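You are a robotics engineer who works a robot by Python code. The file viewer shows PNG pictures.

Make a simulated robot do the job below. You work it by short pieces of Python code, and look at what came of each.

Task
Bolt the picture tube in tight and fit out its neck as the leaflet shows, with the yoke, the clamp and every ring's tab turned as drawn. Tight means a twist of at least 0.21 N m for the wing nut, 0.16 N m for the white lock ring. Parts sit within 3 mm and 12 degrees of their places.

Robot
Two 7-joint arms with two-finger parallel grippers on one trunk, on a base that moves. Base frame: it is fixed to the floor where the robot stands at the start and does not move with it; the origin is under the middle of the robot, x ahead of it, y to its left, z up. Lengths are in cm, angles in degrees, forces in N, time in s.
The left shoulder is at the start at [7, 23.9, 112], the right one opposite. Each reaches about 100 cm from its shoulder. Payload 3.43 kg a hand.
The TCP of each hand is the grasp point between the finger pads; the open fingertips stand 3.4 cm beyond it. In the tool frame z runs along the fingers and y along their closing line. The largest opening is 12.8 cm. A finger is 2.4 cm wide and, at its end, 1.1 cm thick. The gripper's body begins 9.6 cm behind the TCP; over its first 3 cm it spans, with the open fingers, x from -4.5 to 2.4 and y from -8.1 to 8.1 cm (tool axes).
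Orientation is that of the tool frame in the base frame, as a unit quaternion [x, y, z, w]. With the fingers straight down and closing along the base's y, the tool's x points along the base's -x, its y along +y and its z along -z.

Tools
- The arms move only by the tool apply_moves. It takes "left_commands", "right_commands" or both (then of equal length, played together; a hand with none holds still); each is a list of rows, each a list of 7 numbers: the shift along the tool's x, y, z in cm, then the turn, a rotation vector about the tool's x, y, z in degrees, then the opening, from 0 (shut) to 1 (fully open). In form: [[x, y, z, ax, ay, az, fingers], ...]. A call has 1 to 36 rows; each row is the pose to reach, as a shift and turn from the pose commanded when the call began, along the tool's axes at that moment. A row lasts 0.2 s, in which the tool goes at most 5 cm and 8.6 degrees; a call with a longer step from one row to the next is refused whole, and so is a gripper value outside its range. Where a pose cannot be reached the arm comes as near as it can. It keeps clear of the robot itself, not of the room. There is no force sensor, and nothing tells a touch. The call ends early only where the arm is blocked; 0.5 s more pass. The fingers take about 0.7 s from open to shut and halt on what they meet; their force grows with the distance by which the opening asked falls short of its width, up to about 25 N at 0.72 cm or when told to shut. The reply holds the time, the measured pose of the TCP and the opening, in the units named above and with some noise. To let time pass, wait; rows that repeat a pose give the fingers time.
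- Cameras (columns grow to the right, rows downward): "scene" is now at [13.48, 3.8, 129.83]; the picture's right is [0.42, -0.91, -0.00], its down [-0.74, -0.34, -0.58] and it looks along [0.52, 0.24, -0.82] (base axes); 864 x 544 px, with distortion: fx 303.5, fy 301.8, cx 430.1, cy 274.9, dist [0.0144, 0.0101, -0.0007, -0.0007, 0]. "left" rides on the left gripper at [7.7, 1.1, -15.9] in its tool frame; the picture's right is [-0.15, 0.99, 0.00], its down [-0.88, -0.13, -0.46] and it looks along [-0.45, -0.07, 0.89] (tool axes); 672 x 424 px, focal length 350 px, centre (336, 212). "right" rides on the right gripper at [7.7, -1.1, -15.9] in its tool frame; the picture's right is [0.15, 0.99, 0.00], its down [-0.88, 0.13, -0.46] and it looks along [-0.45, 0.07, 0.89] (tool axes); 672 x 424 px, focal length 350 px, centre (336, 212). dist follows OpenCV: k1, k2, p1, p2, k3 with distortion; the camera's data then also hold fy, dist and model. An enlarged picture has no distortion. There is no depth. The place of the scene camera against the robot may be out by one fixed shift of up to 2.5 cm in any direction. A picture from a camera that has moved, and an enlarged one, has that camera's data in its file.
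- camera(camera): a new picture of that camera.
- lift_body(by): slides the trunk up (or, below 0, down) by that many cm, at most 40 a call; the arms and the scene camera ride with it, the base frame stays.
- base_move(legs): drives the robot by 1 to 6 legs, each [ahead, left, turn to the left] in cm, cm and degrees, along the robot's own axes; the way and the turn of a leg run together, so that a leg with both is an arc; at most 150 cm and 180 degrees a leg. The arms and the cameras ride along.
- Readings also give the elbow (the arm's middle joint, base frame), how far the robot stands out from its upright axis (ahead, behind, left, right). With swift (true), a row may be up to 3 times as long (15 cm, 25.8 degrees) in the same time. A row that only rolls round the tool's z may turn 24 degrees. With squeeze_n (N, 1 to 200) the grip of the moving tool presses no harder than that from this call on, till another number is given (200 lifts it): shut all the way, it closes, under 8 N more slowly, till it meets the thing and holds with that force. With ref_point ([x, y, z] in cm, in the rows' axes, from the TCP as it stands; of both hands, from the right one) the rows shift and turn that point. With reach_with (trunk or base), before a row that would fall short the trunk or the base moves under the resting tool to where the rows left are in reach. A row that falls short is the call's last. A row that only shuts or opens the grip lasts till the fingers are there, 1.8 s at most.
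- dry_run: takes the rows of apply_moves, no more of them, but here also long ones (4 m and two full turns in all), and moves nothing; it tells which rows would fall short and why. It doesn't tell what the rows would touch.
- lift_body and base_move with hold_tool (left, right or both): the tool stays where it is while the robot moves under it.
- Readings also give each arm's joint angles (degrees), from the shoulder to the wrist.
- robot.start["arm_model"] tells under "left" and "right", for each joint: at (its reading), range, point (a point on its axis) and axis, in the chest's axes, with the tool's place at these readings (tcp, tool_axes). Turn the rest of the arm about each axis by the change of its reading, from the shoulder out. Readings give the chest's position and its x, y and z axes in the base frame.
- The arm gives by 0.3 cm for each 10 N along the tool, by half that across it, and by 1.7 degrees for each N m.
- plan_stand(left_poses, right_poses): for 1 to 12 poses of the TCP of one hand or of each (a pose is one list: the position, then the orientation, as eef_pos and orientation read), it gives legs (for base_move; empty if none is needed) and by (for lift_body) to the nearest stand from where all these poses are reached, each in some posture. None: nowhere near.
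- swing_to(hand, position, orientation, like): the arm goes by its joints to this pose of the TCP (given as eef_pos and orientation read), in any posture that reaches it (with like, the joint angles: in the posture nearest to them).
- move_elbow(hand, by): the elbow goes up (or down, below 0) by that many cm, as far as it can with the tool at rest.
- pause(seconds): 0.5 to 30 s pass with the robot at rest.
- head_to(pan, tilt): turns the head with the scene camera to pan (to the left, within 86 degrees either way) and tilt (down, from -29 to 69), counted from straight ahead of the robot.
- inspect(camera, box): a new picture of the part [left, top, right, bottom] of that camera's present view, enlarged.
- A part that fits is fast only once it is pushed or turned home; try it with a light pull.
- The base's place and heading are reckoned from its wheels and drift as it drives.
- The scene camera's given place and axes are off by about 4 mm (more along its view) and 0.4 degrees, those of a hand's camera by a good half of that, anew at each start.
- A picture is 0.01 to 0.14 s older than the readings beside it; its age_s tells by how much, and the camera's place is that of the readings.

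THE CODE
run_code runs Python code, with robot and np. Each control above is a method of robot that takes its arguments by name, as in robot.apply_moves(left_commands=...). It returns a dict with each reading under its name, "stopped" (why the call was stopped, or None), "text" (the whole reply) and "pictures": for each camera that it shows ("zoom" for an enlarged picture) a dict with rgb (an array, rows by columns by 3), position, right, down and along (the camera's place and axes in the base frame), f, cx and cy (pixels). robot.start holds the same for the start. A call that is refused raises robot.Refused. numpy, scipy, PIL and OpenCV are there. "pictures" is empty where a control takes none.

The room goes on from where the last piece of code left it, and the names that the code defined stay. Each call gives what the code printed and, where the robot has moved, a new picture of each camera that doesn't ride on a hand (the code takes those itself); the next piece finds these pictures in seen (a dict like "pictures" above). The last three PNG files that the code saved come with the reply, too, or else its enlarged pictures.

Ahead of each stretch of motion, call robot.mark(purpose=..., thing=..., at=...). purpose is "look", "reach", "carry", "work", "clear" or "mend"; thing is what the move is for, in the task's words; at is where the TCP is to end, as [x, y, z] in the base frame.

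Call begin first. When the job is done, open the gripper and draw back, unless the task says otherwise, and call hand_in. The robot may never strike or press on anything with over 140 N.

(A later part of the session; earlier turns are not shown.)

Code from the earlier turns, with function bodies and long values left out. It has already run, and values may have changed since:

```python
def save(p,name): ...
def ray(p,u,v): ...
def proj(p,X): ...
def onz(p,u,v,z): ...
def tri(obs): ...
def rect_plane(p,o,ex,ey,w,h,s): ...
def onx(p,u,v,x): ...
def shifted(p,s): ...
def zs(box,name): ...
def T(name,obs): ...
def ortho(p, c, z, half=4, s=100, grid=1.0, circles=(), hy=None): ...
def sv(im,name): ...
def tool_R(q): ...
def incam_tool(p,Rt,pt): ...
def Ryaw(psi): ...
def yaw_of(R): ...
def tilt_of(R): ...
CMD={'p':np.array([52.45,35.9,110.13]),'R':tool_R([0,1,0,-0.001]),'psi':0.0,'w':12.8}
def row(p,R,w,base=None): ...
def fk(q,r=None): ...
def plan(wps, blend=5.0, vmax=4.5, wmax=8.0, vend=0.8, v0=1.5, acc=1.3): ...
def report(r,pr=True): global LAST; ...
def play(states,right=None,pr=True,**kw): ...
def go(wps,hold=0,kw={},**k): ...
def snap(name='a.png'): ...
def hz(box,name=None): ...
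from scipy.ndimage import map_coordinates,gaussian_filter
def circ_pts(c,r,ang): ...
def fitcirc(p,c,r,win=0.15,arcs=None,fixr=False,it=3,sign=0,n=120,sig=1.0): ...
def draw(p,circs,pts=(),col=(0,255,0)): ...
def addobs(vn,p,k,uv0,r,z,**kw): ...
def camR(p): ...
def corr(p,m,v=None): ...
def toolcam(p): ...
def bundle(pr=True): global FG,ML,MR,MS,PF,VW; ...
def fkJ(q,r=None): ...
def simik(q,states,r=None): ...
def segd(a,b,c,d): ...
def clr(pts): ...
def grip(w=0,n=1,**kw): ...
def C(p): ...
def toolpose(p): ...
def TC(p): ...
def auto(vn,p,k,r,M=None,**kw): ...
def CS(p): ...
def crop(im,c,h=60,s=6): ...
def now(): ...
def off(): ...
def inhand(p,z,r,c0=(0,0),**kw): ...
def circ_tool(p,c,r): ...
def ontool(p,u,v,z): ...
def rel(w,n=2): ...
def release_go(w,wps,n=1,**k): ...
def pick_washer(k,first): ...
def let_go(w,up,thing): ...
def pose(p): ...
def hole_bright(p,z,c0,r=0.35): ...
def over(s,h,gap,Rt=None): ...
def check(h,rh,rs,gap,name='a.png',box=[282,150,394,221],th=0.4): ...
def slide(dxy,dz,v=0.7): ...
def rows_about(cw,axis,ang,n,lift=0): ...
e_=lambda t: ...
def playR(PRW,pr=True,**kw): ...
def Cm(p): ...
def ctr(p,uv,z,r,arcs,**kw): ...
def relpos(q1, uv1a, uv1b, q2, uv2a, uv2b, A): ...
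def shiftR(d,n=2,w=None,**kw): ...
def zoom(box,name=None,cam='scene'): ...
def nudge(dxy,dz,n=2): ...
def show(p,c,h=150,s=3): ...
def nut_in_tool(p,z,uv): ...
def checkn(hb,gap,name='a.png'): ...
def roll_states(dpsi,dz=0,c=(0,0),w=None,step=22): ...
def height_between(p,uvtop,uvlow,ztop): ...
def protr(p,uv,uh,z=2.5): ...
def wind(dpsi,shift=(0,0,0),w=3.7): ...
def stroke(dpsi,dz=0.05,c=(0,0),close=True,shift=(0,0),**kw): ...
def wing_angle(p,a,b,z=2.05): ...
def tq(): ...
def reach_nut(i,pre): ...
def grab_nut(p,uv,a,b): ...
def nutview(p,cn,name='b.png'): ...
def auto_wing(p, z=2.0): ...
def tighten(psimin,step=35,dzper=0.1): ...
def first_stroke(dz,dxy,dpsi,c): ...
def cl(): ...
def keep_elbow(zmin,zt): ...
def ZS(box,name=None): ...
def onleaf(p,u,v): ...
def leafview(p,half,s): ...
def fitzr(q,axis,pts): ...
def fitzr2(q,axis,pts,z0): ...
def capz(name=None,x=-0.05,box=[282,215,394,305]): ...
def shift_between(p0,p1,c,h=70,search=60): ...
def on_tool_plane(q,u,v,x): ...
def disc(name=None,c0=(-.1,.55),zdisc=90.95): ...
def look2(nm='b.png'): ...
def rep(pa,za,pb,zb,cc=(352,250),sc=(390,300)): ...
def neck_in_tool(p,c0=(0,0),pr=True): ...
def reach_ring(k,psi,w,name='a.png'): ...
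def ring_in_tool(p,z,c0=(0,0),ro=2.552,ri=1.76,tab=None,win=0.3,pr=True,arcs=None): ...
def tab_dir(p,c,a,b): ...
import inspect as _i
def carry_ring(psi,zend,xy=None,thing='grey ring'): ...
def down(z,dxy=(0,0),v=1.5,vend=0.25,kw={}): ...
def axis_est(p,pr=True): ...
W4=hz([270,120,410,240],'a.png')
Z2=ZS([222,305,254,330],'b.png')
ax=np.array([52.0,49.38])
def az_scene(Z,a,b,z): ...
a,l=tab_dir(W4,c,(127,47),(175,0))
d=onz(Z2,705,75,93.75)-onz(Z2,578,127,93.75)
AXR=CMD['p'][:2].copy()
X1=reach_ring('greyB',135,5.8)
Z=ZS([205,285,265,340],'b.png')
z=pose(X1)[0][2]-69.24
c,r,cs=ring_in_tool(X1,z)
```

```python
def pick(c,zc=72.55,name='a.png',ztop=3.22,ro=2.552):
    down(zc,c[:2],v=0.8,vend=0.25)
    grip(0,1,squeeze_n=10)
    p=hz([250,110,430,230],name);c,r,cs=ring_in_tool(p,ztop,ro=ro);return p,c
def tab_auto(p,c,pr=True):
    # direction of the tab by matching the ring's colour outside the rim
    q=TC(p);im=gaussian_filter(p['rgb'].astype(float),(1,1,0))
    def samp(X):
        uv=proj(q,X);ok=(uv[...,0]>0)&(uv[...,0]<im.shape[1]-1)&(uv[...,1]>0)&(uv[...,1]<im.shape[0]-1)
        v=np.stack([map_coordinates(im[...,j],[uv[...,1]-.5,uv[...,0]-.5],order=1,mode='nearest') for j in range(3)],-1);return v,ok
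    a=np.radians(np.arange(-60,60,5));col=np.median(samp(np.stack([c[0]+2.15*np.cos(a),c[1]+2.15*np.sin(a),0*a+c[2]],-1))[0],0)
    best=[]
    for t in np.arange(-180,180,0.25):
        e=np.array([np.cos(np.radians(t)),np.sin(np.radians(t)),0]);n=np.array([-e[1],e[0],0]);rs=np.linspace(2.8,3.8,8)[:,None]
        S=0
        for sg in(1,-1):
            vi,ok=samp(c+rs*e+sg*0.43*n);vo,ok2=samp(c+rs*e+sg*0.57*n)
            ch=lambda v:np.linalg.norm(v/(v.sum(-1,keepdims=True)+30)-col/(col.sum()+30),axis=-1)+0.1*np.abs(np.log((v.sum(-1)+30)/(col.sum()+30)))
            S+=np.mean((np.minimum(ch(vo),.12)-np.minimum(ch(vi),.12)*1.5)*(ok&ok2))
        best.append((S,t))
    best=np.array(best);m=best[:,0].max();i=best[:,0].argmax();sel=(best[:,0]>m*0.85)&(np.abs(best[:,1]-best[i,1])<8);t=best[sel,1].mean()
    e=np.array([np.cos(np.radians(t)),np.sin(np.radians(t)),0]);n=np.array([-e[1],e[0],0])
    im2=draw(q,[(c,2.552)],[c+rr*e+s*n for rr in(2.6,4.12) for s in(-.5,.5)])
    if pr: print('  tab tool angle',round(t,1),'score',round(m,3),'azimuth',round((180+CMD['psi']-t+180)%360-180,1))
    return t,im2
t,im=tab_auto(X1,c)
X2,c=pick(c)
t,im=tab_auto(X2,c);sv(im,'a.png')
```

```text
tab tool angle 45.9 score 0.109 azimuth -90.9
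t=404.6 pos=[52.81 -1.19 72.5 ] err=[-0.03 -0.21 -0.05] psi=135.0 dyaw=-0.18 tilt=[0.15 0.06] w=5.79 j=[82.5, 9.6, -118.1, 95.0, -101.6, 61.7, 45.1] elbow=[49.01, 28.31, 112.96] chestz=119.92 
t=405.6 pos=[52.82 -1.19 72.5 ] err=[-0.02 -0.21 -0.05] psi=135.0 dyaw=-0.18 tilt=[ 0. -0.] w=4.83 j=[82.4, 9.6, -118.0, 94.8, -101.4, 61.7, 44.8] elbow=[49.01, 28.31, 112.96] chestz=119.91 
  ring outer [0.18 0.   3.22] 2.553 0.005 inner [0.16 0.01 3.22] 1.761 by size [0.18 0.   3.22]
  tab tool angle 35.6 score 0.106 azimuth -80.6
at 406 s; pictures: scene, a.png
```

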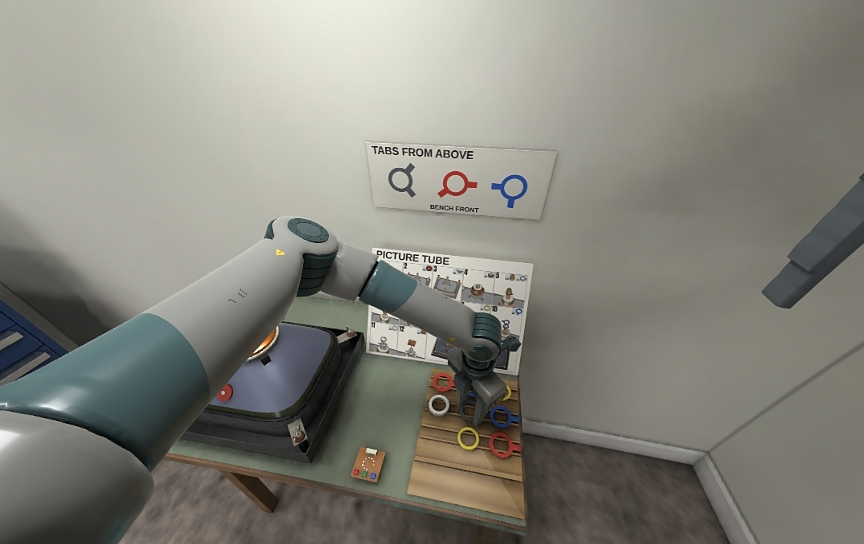

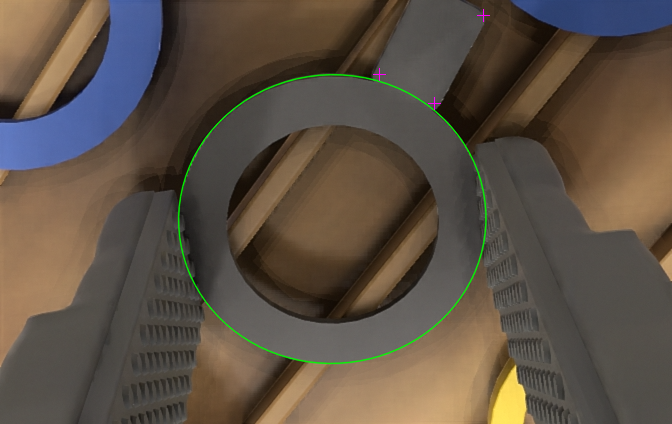

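```python
def place_xy(psi,c): return AXR-(Ryaw(psi)@[c[0],c[1],0])[:2]
def check(ztop=3.22,ro=2.552,c0=(0,0),nm='a.png',tab=True):
    p=hz([255,105,425,255])
    c,r,cs=ring_in_tool(p,ztop,c0=c0,ro=ro,arcs=[(-70,70),(110,135),(225,250)],win=0.05)
    im=p['rgb']
    if tab: t,im=tab_auto(p,c)
    sv(im,nm)
    s,_=axis_est(hz([270,160,410,290]),pr=False);a=s[:2]+[0.03,-0.02]
    zt=pose(p)[0][2]-96.48
    try:
        ci,ri,e=inhand(p,zt,1.51,c0=a,win=0.06,arcs=[(-70,70)]);print('  sleeve inner',ci,round(ri,3),round(e,3))
    except Exception as ex_: print(ex_)
    print('  neck',a,'ring',c[:2],'diff',a-c[:2])
    Z=ZS([205,285,265,340],'b.png');return p,c,a,Z
psi=40+t
carry_ring(psi,100.35,place_xy(psi,c))
p,c,a,Z=check(c0=c[:2])
```

```text
t=411.4 pos=[ 51.98  49.65 100.19] err=[-0.24  0.02 -0.16] psi=75.6 dyaw=0.12 tilt=[0.02 0.16] w=4.83 j=[112.8, 73.8, -111.9, 106.5, -84.3, 88.1, -73.0] elbow=[21.35, 64.49, 124.8] chestz=119.98 
  ring outer [0.15 0.01 3.22] 2.539 0.005 inner [0.14 0.01 3.22] 1.767 by size [0.11 0.   3.32]
  tab tool angle 35.9 score 0.065 azimuth -140.3
  sleeve inner [0.1  0.01 3.76] 1.507 0.003
  neck [ 0.11 -0.02] ring [0.15 0.01] diff [-0.04 -0.02]
at 411 s; pictures: scene, a.png, b.png
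```

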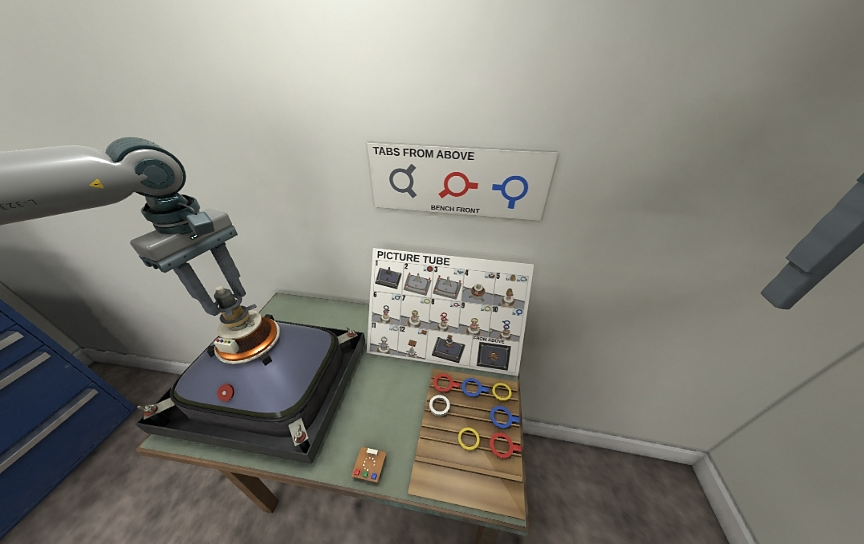

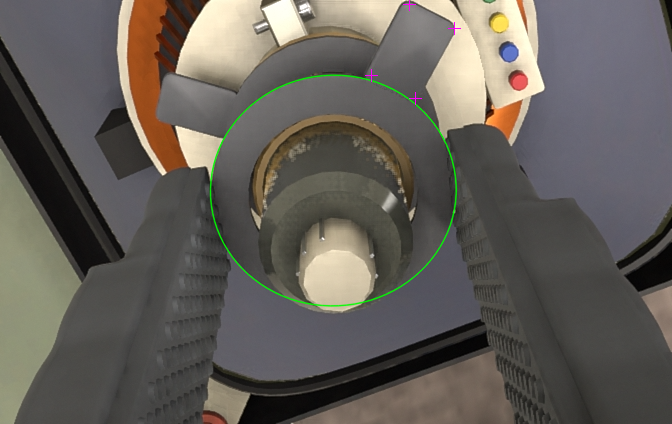

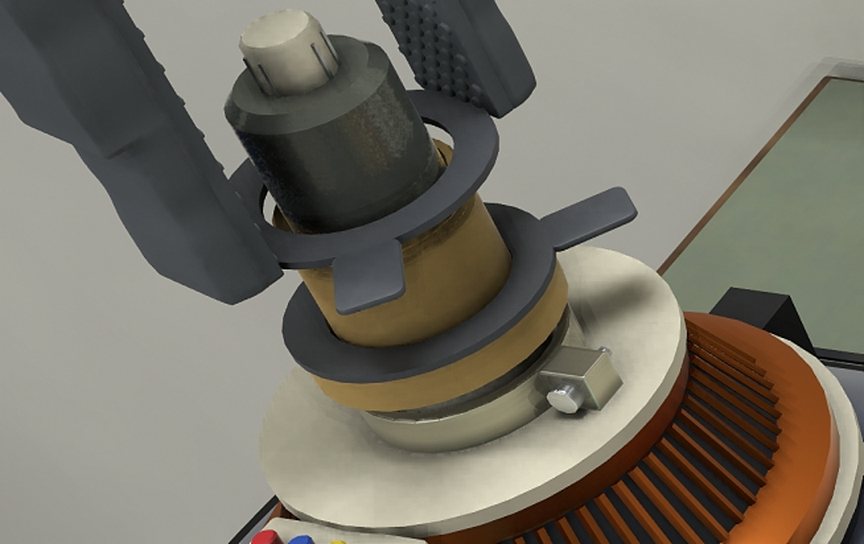

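```python
def ease(d,c,ztop=3.22,ro=2.552,dz=0.65):
    nudge(d,dz,3)
    p=hz([255,105,425,255],'a.png')
    c2,r,cs=ring_in_tool(p,ztop,c0=c[:2],ro=ro,arcs=[(-70,70),(110,135),(225,250)],win=0.05,pr=False)
    print('  ring now',c2,round(r,3),'moved',c2-c)
    return p,c2,ZS([205,285,265,340],'b.png')
p,c2,Z=ease([-0.03,0.0],c)
```

```text
t=412.4 pos=[52.05 49.48 99.51] err=[-0.18 -0.18 -0.19] psi=75.6 dyaw=0.12 tilt=[-0.07  0.09] w=4.83 j=[112.1, 73.8, -112.1, 106.6, -84.7, 87.4, -72.9] elbow=[21.11, 64.26, 124.44] chestz=119.98 
  ring now [0.15 0.01 3.22] 2.54 moved [0. 0. 0.]
at 412 s; pictures: scene, a.png, b.png
```

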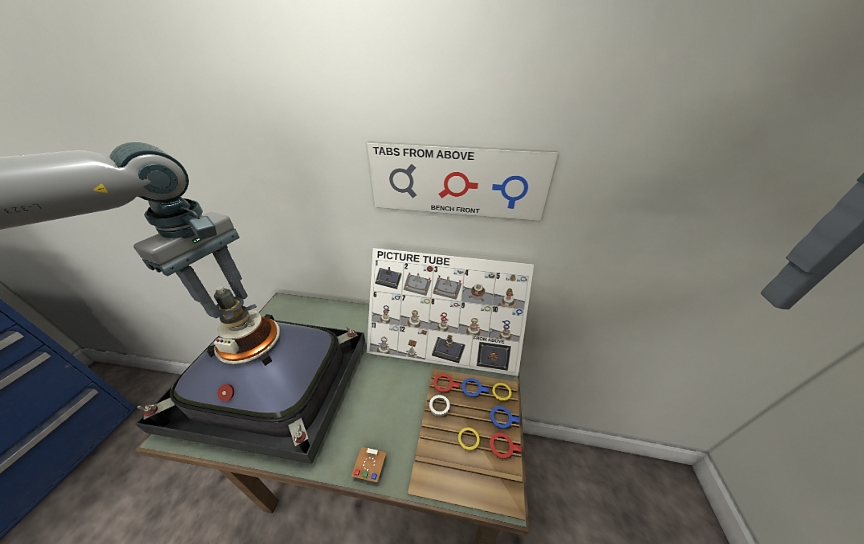

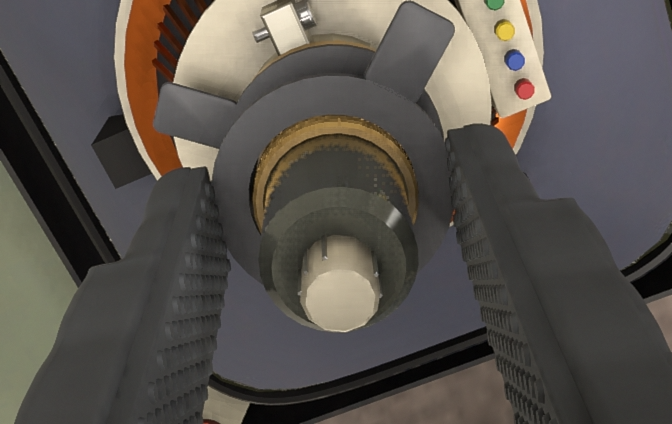

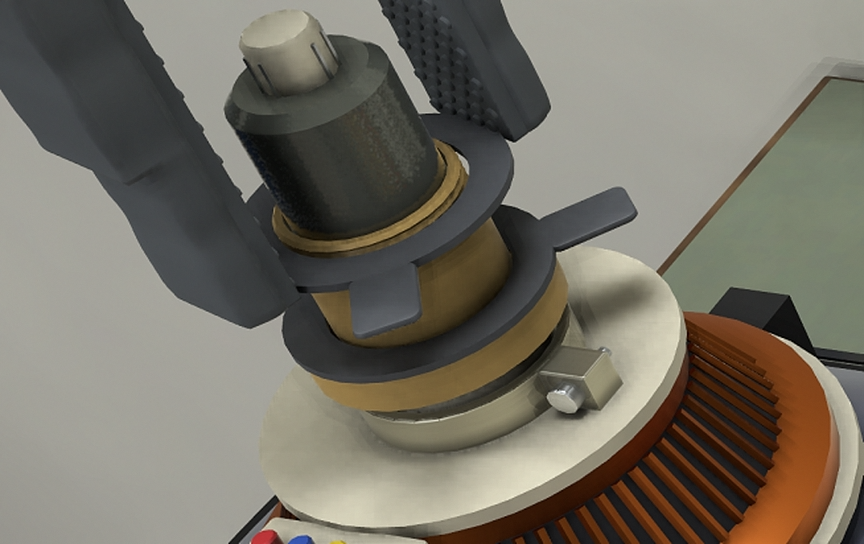

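```python
down(97.35,v=1.2,vend=0.2)
p=hz([255,105,425,255])
c2,r,cs=ring_in_tool(p,3.22,c0=c[:2],arcs=[(-70,70),(110,130),(230,250)],win=0.05)
t,im=tab_auto(p,c2);sv(im,'a.png')
Z=ZS([215,298,257,334],'b.png')
```

```text
t=413.3 pos=[52.04 49.56 97.25] err=[-0.19 -0.1  -0.1 ] psi=75.6 dyaw=0.12 tilt=[-0.07  0.09] w=4.83 j=[109.5, 73.9, -112.6, 106.7, -86.2, 84.7, -72.8] elbow=[21.42, 64.23, 124.04] chestz=119.98 
  ring outer [0.16 0.01 3.22] 2.54 0.005 inner [0.15 0.01 3.22] 1.764 by size [0.12 0.   3.31]
  tab tool angle 35.7 score 0.069 azimuth -140.1
at 413 s; pictures: scene, a.png, b.png
```

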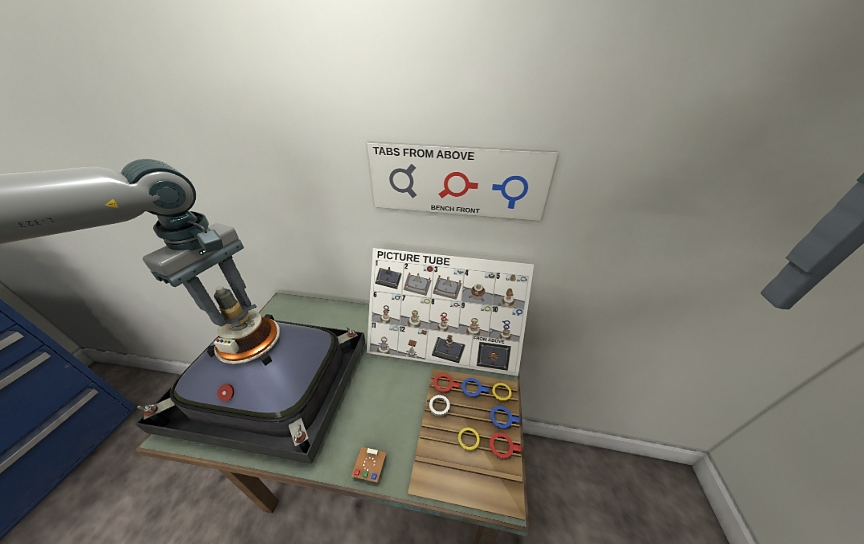

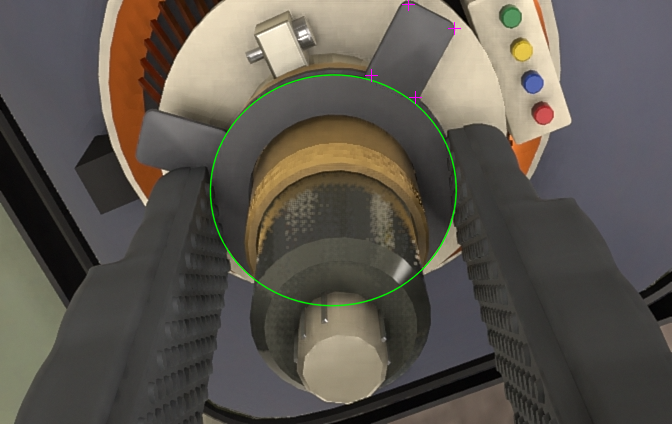

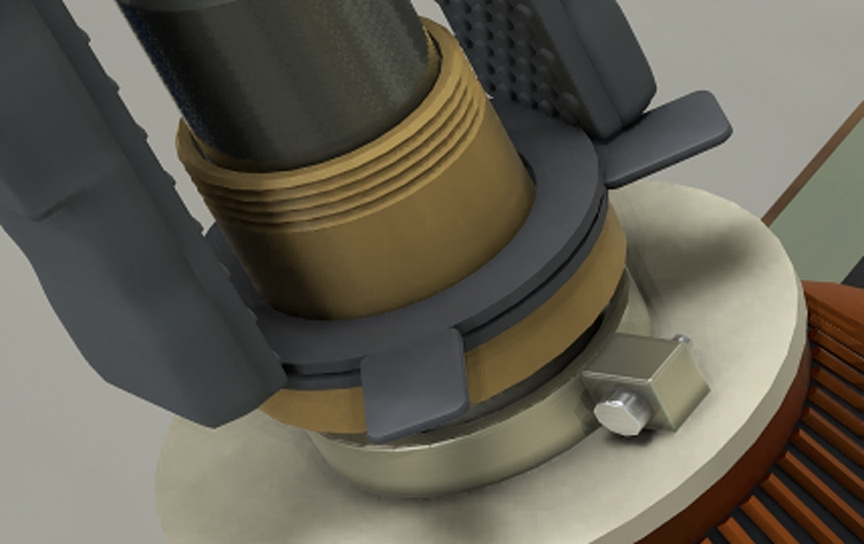

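```python
nudge([0,0],0.17,2)
p=hz([255,105,425,255])
c2,r,cs=ring_in_tool(p,3.22,c0=c[:2],arcs=[(-70,70),(110,130),(230,250)],win=0.05)
t,im=tab_auto(p,c2)
Z=ZS([215,298,257,334],'b.png')
```

```text
t=413.9 pos=[52.04 49.51 97.24] err=[-0.19 -0.15  0.06] psi=75.6 dyaw=0.12 tilt=[0.02 0.16] w=4.83 j=[109.5, 73.8, -112.6, 106.7, -86.3, 84.7, -72.7] elbow=[21.25, 64.14, 123.76] chestz=119.99 
  ring outer [0.17 0.08 3.22] 2.61 0.012 inner [0.14 0.01 3.22] 1.773 by size [0.33 0.1  2.79]
  tab tool angle 34.7 score 0.071 azimuth -139.1
at 414 s; pictures: scene, b.png
```

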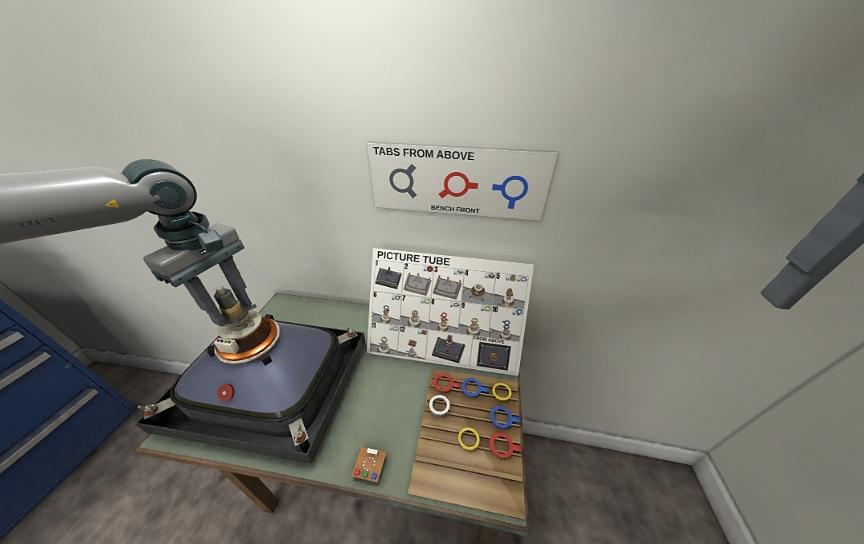

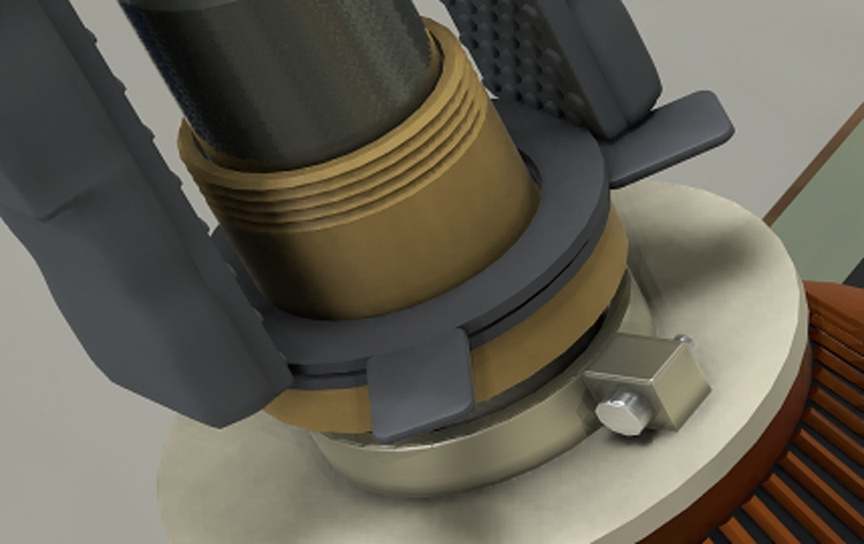

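```python
def let_go(thing,w=5.9,up=0.12):
    robot.mark(purpose='clear',thing=thing,at=[52,49.4,108.3])
    p0=CMD['p'].copy()
    st=[np.r_[p0+[0,0,up],CMD['psi'],CMD['w']],np.r_[p0+[0,0,up],CMD['psi'],w]]
    return play(st)
let_go('grey ring',up=0.17)
Z=ZS([215,298,257,334],'b.png')
p=hz([255,105,425,255],'c.png')
```

```text
t=414.6 pos=[52.07 49.52 97.22] err=[-0.16 -0.14 -0.13] psi=75.6 dyaw=0.12 tilt=[-0.07  0.09] w=5.91 j=[109.4, 73.8, -112.5, 106.7, -86.2, 84.8, -72.8] elbow=[21.55, 63.89, 123.86] chestz=119.98
at 415 s; pictures: scene, b.png, c.png
```

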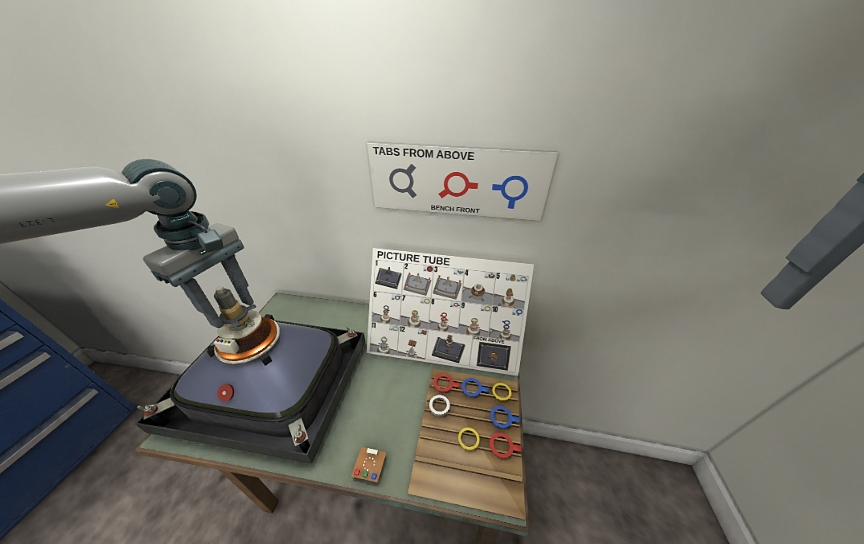

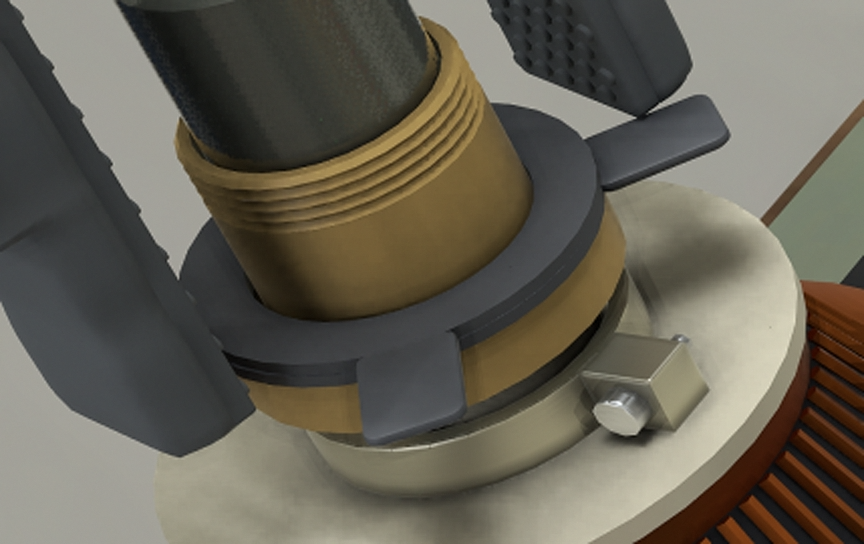

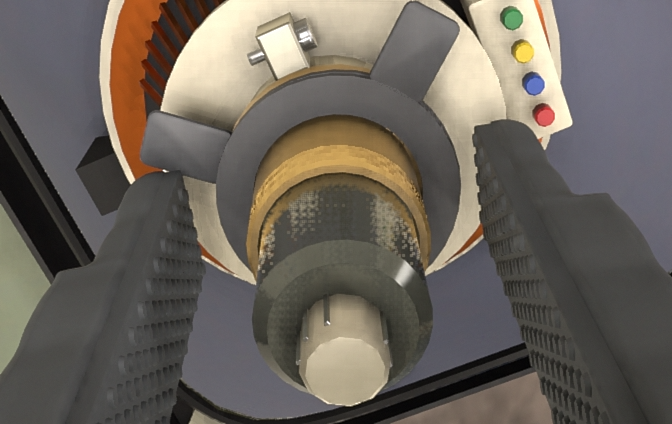

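```python
X1=reach_ring('yelA',45,5.5)
z=pose(X1)[0][2]-69.43
c,r,cs=ring_in_tool(X1,z,ro=2.35);print(z)
```

```text
t=419.8 pos=[46.63 -1.2  73.74] err=[-0.03  0.04 -0.16] psi=45.0 dyaw=0.18 tilt=[-0.11 -0.04] w=5.52 j=[81.8, 10.8, -117.3, 106.1, -107.4, 65.0, -33.7] elbow=[49.15, 29.18, 112.55] chestz=120.14 
  ring outer [ 0.16 -0.    4.41] 2.395 0.012 inner [ 0.12 -0.01  4.41] 1.769 by size [0.3  0.01 4.02]
4.406351434468249
at 420 s; pictures: scene, a.png
```

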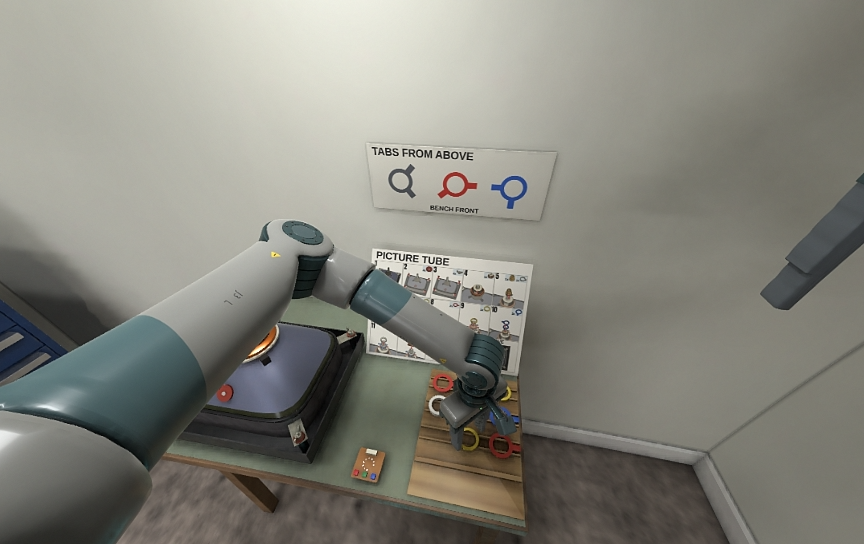

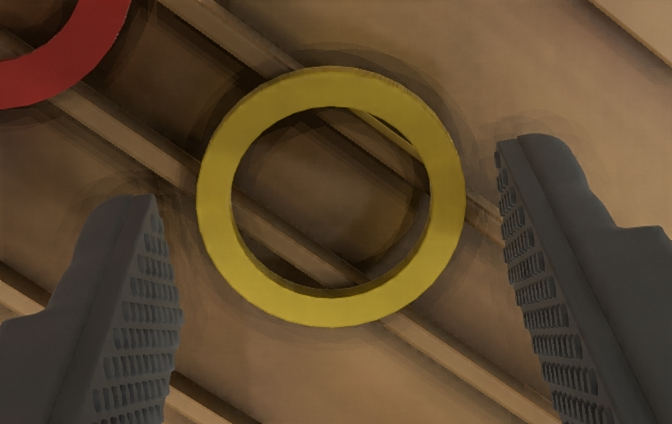

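```python
X2,c=pick(np.array([0.12,-0.01,0]),zc=72.57,ztop=3.03,ro=2.35)
ci,ri,e=inhand(X2,3.03,1.76,c0=c[:2],win=0.08,arcs=[(-85,85)]);print(ci,ri,e)
co,ro,e=inhand(X2,3.03,2.35,c0=ci[:2],win=0.08,arcs=[(110,250)]);print(co,ro,e)
sv(draw(TC(X2),[(ci,ri),(co,ro)]),'a.png')
```

```text
t=420.6 pos=[46.48 -1.26 72.57] err=[-0.1   0.07  0.  ] psi=45.0 dyaw=0.18 tilt=[-0.21 -0.09] w=5.51 j=[80.5, 10.4, -117.8, 105.0, -108.4, 64.5, -33.8] elbow=[48.94, 28.81, 111.67] chestz=120.15 
t=421.6 pos=[46.45 -1.31 72.5 ] err=[-0.13  0.02 -0.07] psi=45.0 dyaw=0.18 tilt=[0.06 0.15] w=4.53 j=[80.6, 10.3, -117.9, 104.9, -108.5, 64.6, -33.7] elbow=[48.94, 28.81, 111.67] chestz=120.14 
  ring outer [0.11 0.01 3.03] 2.385 0.011 inner [0.06 0.01 3.03] 1.755 by size [0.22 0.02 2.75]
[0.06 0.01 3.03] 1.7548728037281192 0.004255353468412437
[0.05 0.01 3.03] 2.337023503621867 0.003418636856592272
at 422 s; pictures: scene, a.png
```

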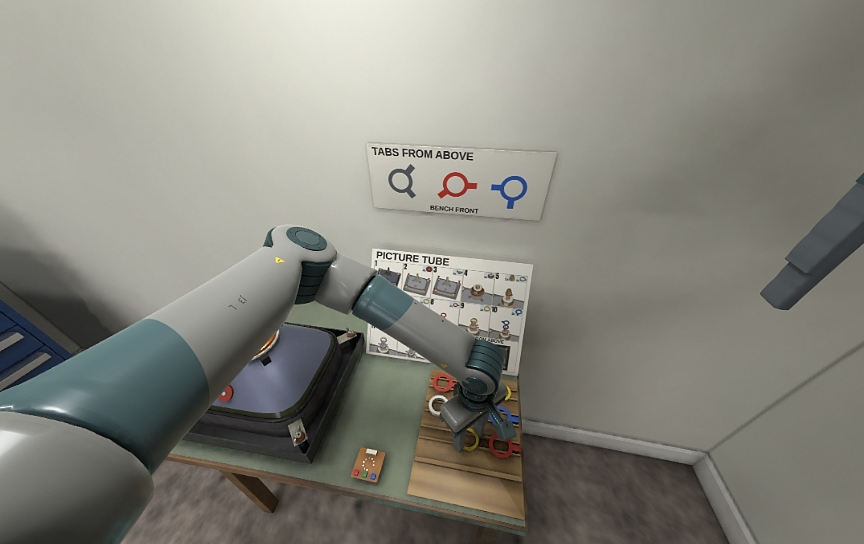

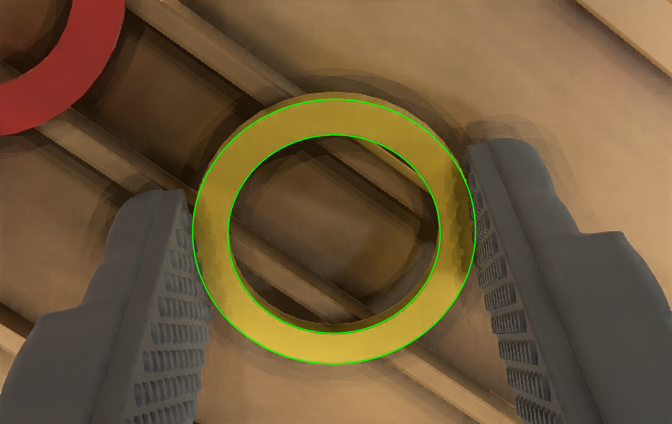

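```python
AXR=np.array([52.185,49.49])
c=np.array([0.045,0.01,3.03])
carry_ring(45,100.35,place_xy(45,c),thing='yellow ring')
def check_y(c0,ztop=3.03):
    p=hz([255,105,425,255])
    ci,ri,e=inhand(p,ztop,1.76,c0=c0[:2],win=0.06,arcs=[(-85,85)]);print('  hole',ci,round(ri,3),round(e,3))
    s,_=axis_est(hz([270,160,410,290]),pr=False);a=s[:2]+[0.03,-0.02]
    zt=pose(p)[0][2]-96.48
    cs,rs,e=inhand(p,zt,1.51,c0=a,win=0.06,arcs=[(-70,70)]);print('  sleeve inner',cs,round(rs,3),round(e,3))
    print('  neck',a,'diff',a-ci[:2])
    sv(draw(TC(p),[(ci,ri)]),'a.png');Z=ZS([205,285,265,340],'b.png');return p,ci,a,Z
p,ci,a,Z=check_y(c)
```

```text
t=427.1 pos=[ 52.06  49.53 100.05] err=[-0.16  0.02 -0.3 ] psi=45.0 dyaw=0.18 tilt=[-0.04  0.11] w=4.53 j=[113.7, 73.6, -112.8, 106.3, -83.8, 88.1, -103.5] elbow=[21.07, 64.29, 124.37] chestz=119.65 
  hole [0.07 0.01 3.03] 1.758 0.005
  sleeve inner [ 0.03 -0.04  3.67] 1.509 0.004
  neck [ 0.08 -0.06] diff [ 0.01 -0.07]
at 427 s; pictures: scene, a.png, b.png
```

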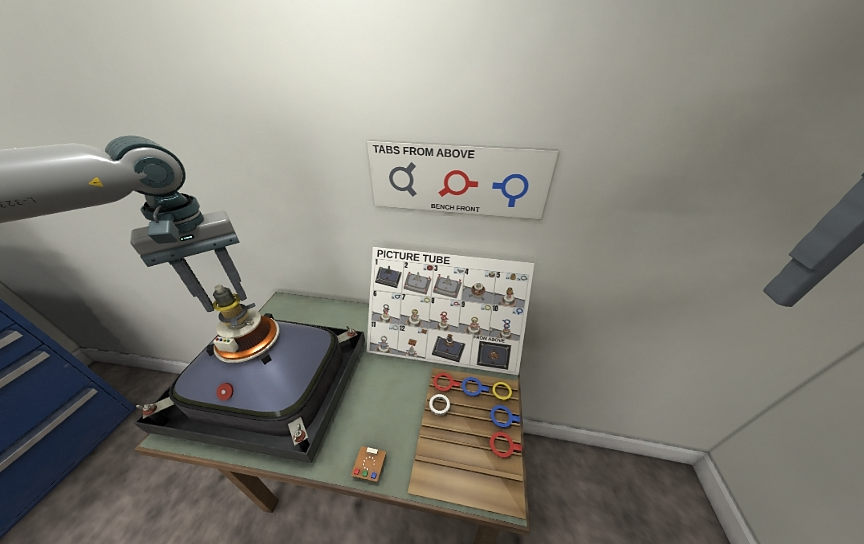

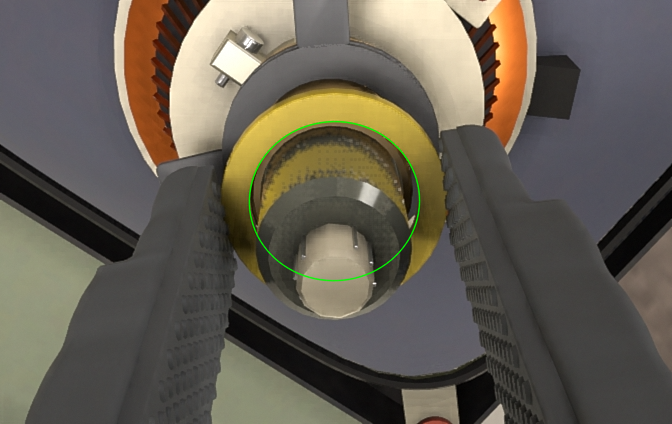

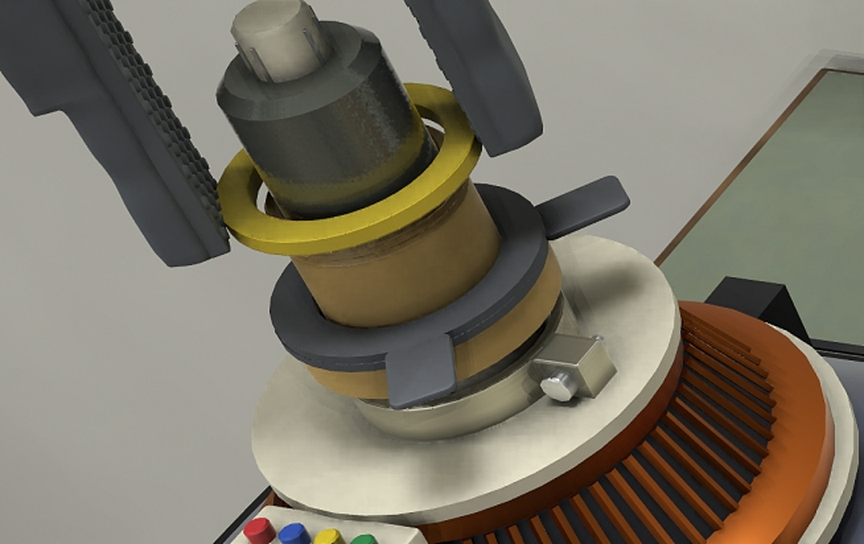

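```python
def ease2(d,c,ztop,dz=0.65,r0=1.76):
    p0=CMD['p'].copy();dd=CMD['R']@[d[0],d[1],0]
    play([np.r_[p0+dd*min(1,(i+1))+[0,0,-dz*f],CMD['psi'],CMD['w']] for i,f in enumerate([0.12,0.5,1])])
    p=hz([255,105,425,255],'a.png')
    ro=2.35 if ztop<3.1 else 2.552
    co,r,e=inhand(p,ztop,ro,c0=c[:2],win=0.08,arcs=[(-60,60),(110,135),(225,250)]);ci,ri,e=inhand(p,ztop,r0,c0=c[:2],win=0.04,arcs=[(-85,85)])
    print('  outer',co,round(r,3),'hole',ci,round(ri,3),'moved',ci-c)
    return p,ci,ZS([205,285,265,340],'b.png')
p,c2,Z=ease2([-0.02,-0.055],ci,3.03)
```

```text
t=428.1 pos=[52.11 49.43 99.58] err=[-0.17 -0.06 -0.12] psi=45.0 dyaw=0.18 tilt=[-0.04  0.11] w=4.53 j=[113.1, 73.5, -112.9, 106.4, -84.1, 87.5, -103.3] elbow=[21.21, 64.04, 124.46] chestz=119.65 
  outer [0.11 0.02 3.03] 2.373 hole [0.06 0.03 3.03] 1.764 moved [-0.01  0.01  0.  ]
at 428 s; pictures: scene, a.png, b.png
```

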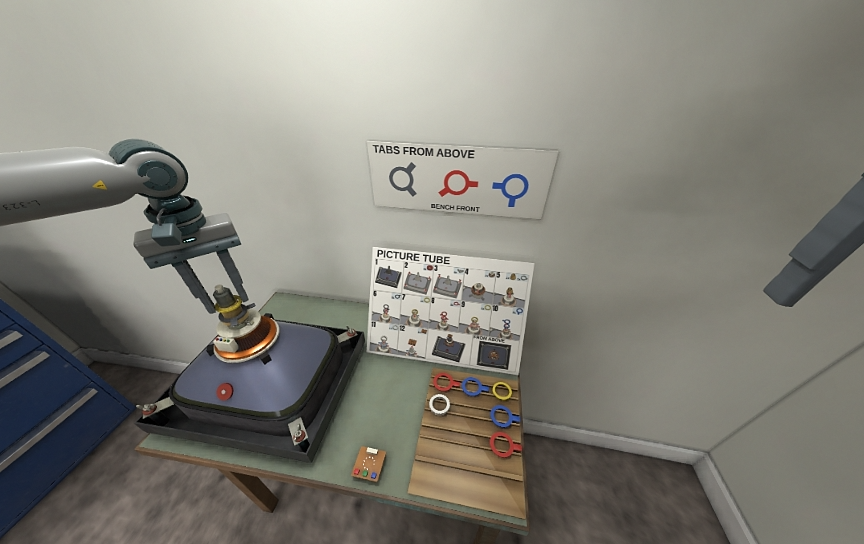

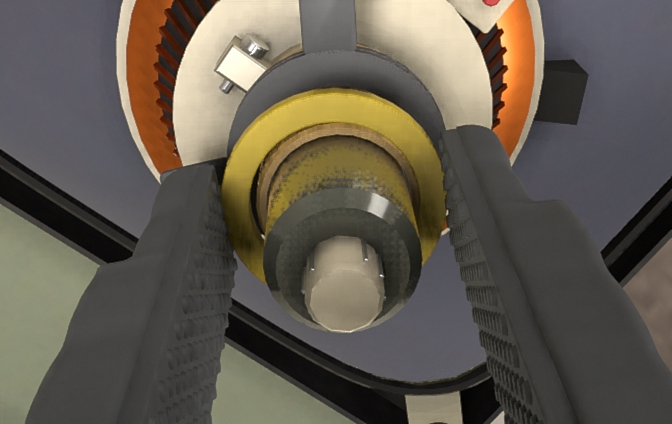

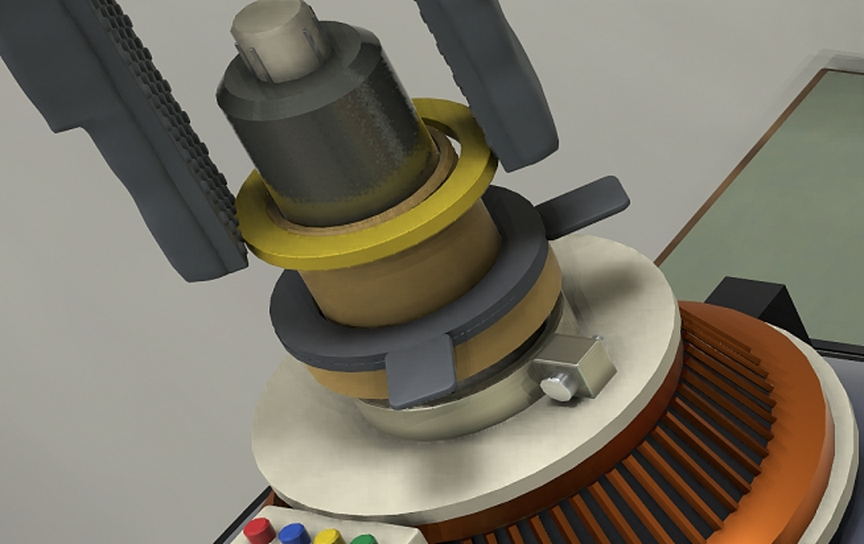

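```python
down(97.62,(0.0,0.03),v=1.2,vend=0.2)
p=hz([255,105,425,255],'a.png')
Z=ZS([215,298,257,334],'b.png')
```

```text
t=429.4 pos=[52.07 49.32 97.36] err=[-0.19 -0.19 -0.26] psi=45.0 dyaw=0.18 tilt=[0.38 0.28] w=4.43 j=[110.8, 73.6, -113.3, 107.0, -86.0, 85.0, -102.8] elbow=[21.51, 64.26, 123.75] chestz=119.65
at 429 s; pictures: scene, a.png, b.png
```

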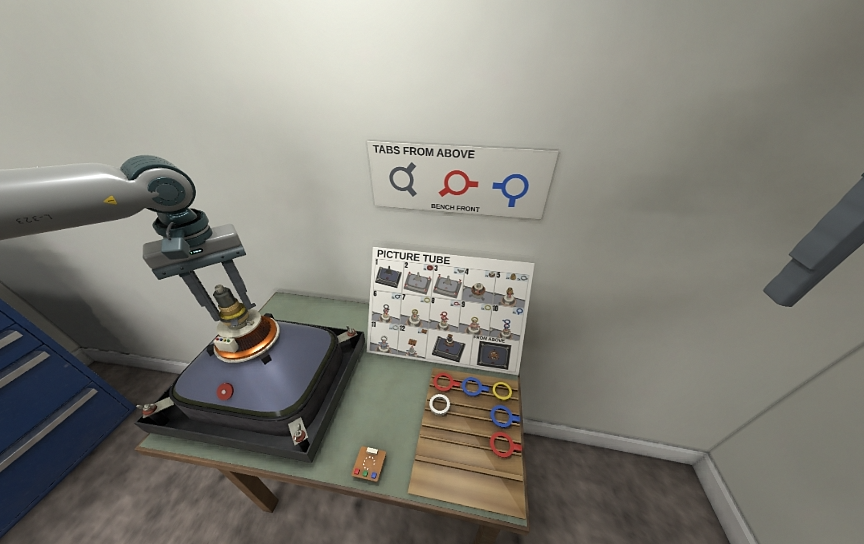

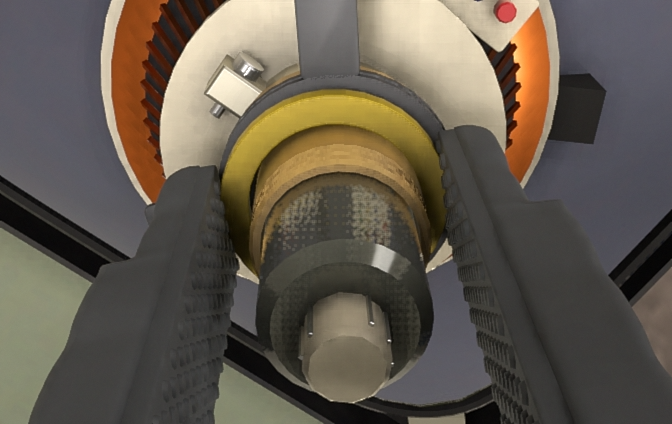

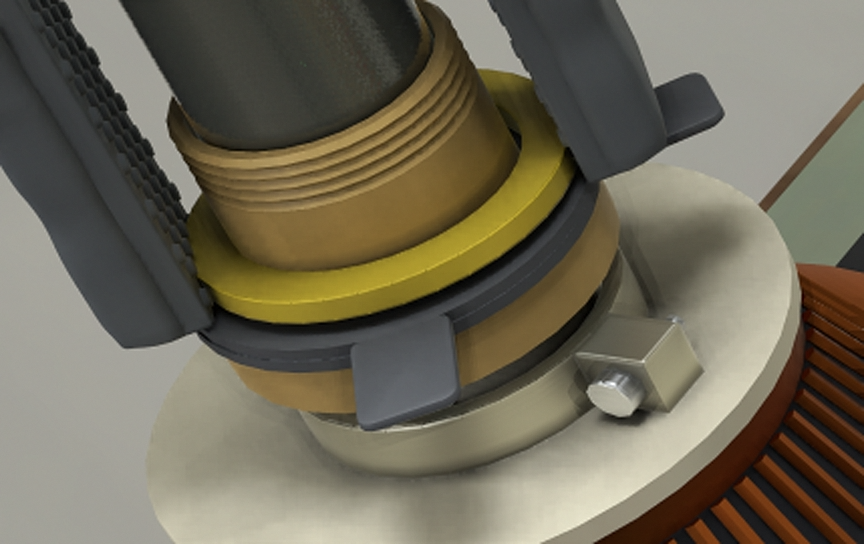

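```python
p0=CMD['p'].copy()
play([np.r_[p0+[0,0,-0.08],45,0]])
robot.mark(purpose='clear',thing='yellow ring',at=[52,49.4,108.3])
grip(5.8,1)
Z=ZS([215,298,257,334],'b.png')
```

```text
t=429.8 pos=[52.07 49.32 97.36] err=[-0.19 -0.19 -0.18] psi=45.0 dyaw=0.18 tilt=[0.38 0.28] w=4.43 j=[110.8, 73.7, -113.3, 107.0, -85.9, 85.0, -102.9] elbow=[21.51, 64.26, 123.75] chestz=119.65 
t=430.4 pos=[52.02 49.33 97.4 ] err=[-0.24 -0.18 -0.14] psi=45.0 dyaw=-0.08 tilt=[0.17 0.19] w=5.82 j=[110.6, 73.6, -113.3, 106.9, -85.9, 84.8, -102.9] elbow=[21.44, 64.34, 123.76] chestz=119.65
at 430 s; pictures: scene, b.png
```

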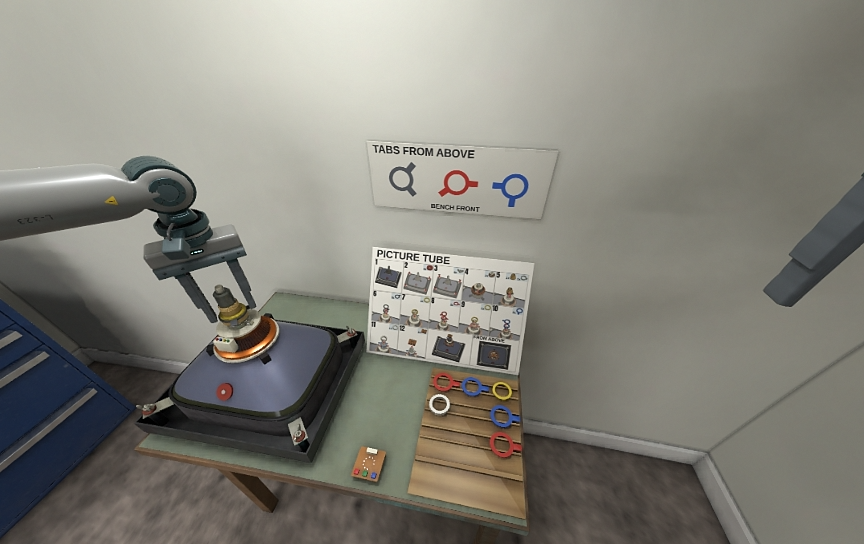

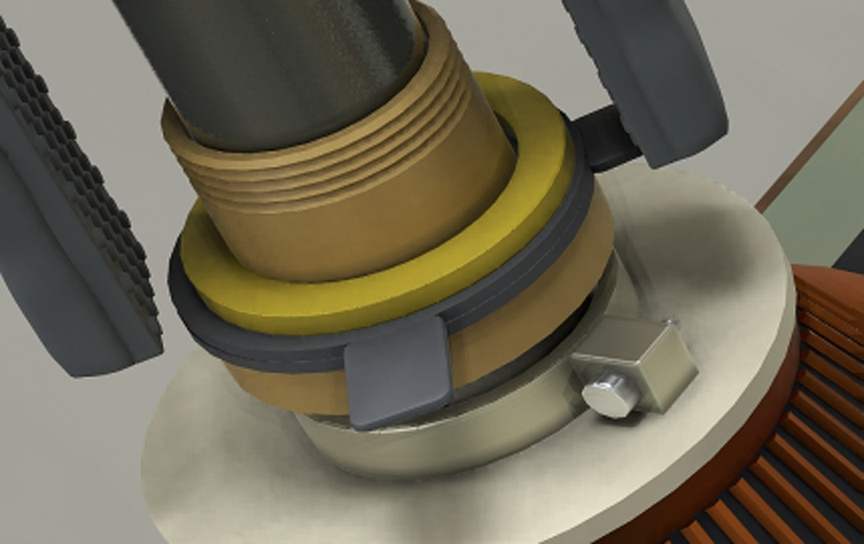

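```python
X1=reach_ring('redA',45,5.8)
z=pose(X1)[0][2]-69.24
c,r,cs=ring_in_tool(X1,z);print(z)
t,im=tab_auto(X1,c);sv(im,'a.png')
```

```text
t=436.0 pos=[46.45 -8.56 73.64] err=[-0.17 -0.22 -0.26] psi=45.0 dyaw=0.28 tilt=[0.27 0.24] w=5.82 j=[81.1, 1.4, -115.8, 98.2, -104.0, 66.2, -32.9] elbow=[49.34, 22.22, 111.88] chestz=119.93 
  ring outer [0.08 0.01 4.44] 2.555 0.007 inner [0.06 0.01 4.44] 1.758 by size [0.09 0.02 4.42]
4.439289034039902
  tab tool angle -46.1 score 0.115 azimuth -88.9
at 436 s; pictures: scene, a.png
```

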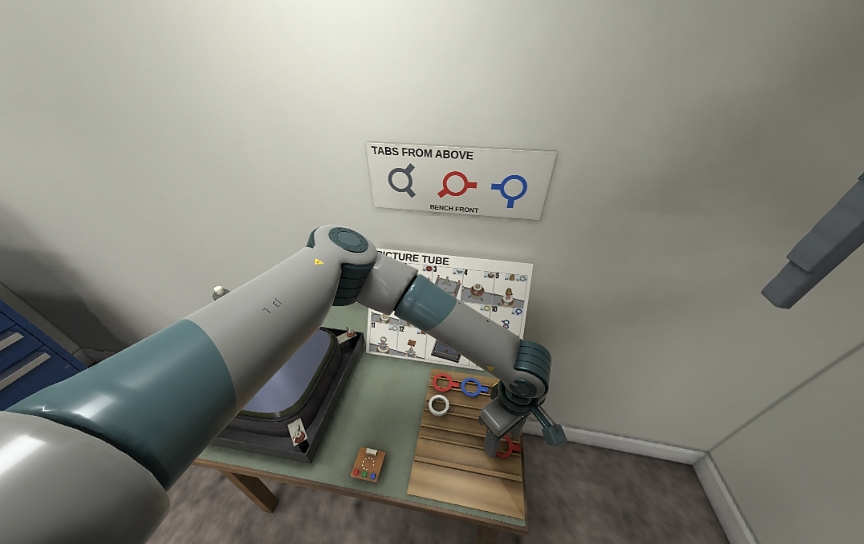

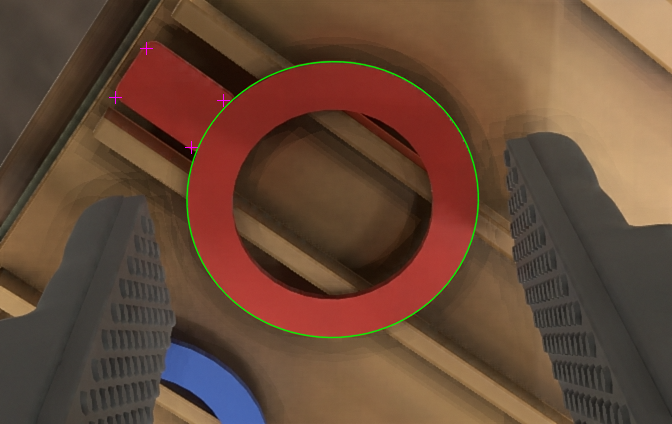

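```python
src=_i.getsource(tab_auto).replace('0.43','0.53').replace('0.57','0.67').replace('(-.5,.5)','(-.6,.6)');exec(src)
t,im=tab_auto(X1,c)
X2,c=pick(c,zc=72.6)
t,im=tab_auto(X2,c);sv(im,'a.png')
```

```text
tab tool angle -44.8 score 0.185 azimuth -90.2
t=436.7 pos=[46.41 -8.64 72.61] err=[-0.14 -0.25  0.01] psi=45.0 dyaw=0.28 tilt=[0.12 0.3 ] w=5.86 j=[80.0, 1.1, -116.4, 97.0, -104.8, 65.6, -33.2] elbow=[49.05, 21.86, 111.09] chestz=119.94 
t=437.6 pos=[46.4  -8.68 72.6 ] err=[-0.15 -0.29  0.  ] psi=45.0 dyaw=0.28 tilt=[0.21 0.09] w=4.86 j=[79.9, 1.2, -116.4, 97.1, -104.9, 65.5, -33.2] elbow=[49.05, 21.87, 110.77] chestz=119.93 
  ring outer [-0.19  0.01  3.22] 2.557 0.007 inner [-0.21  0.01  3.22] 1.759 by size [-0.18  0.02  3.19]
  tab tool angle -35.9 score 0.183 azimuth -99.1
at 438 s; pictures: scene, a.png
```

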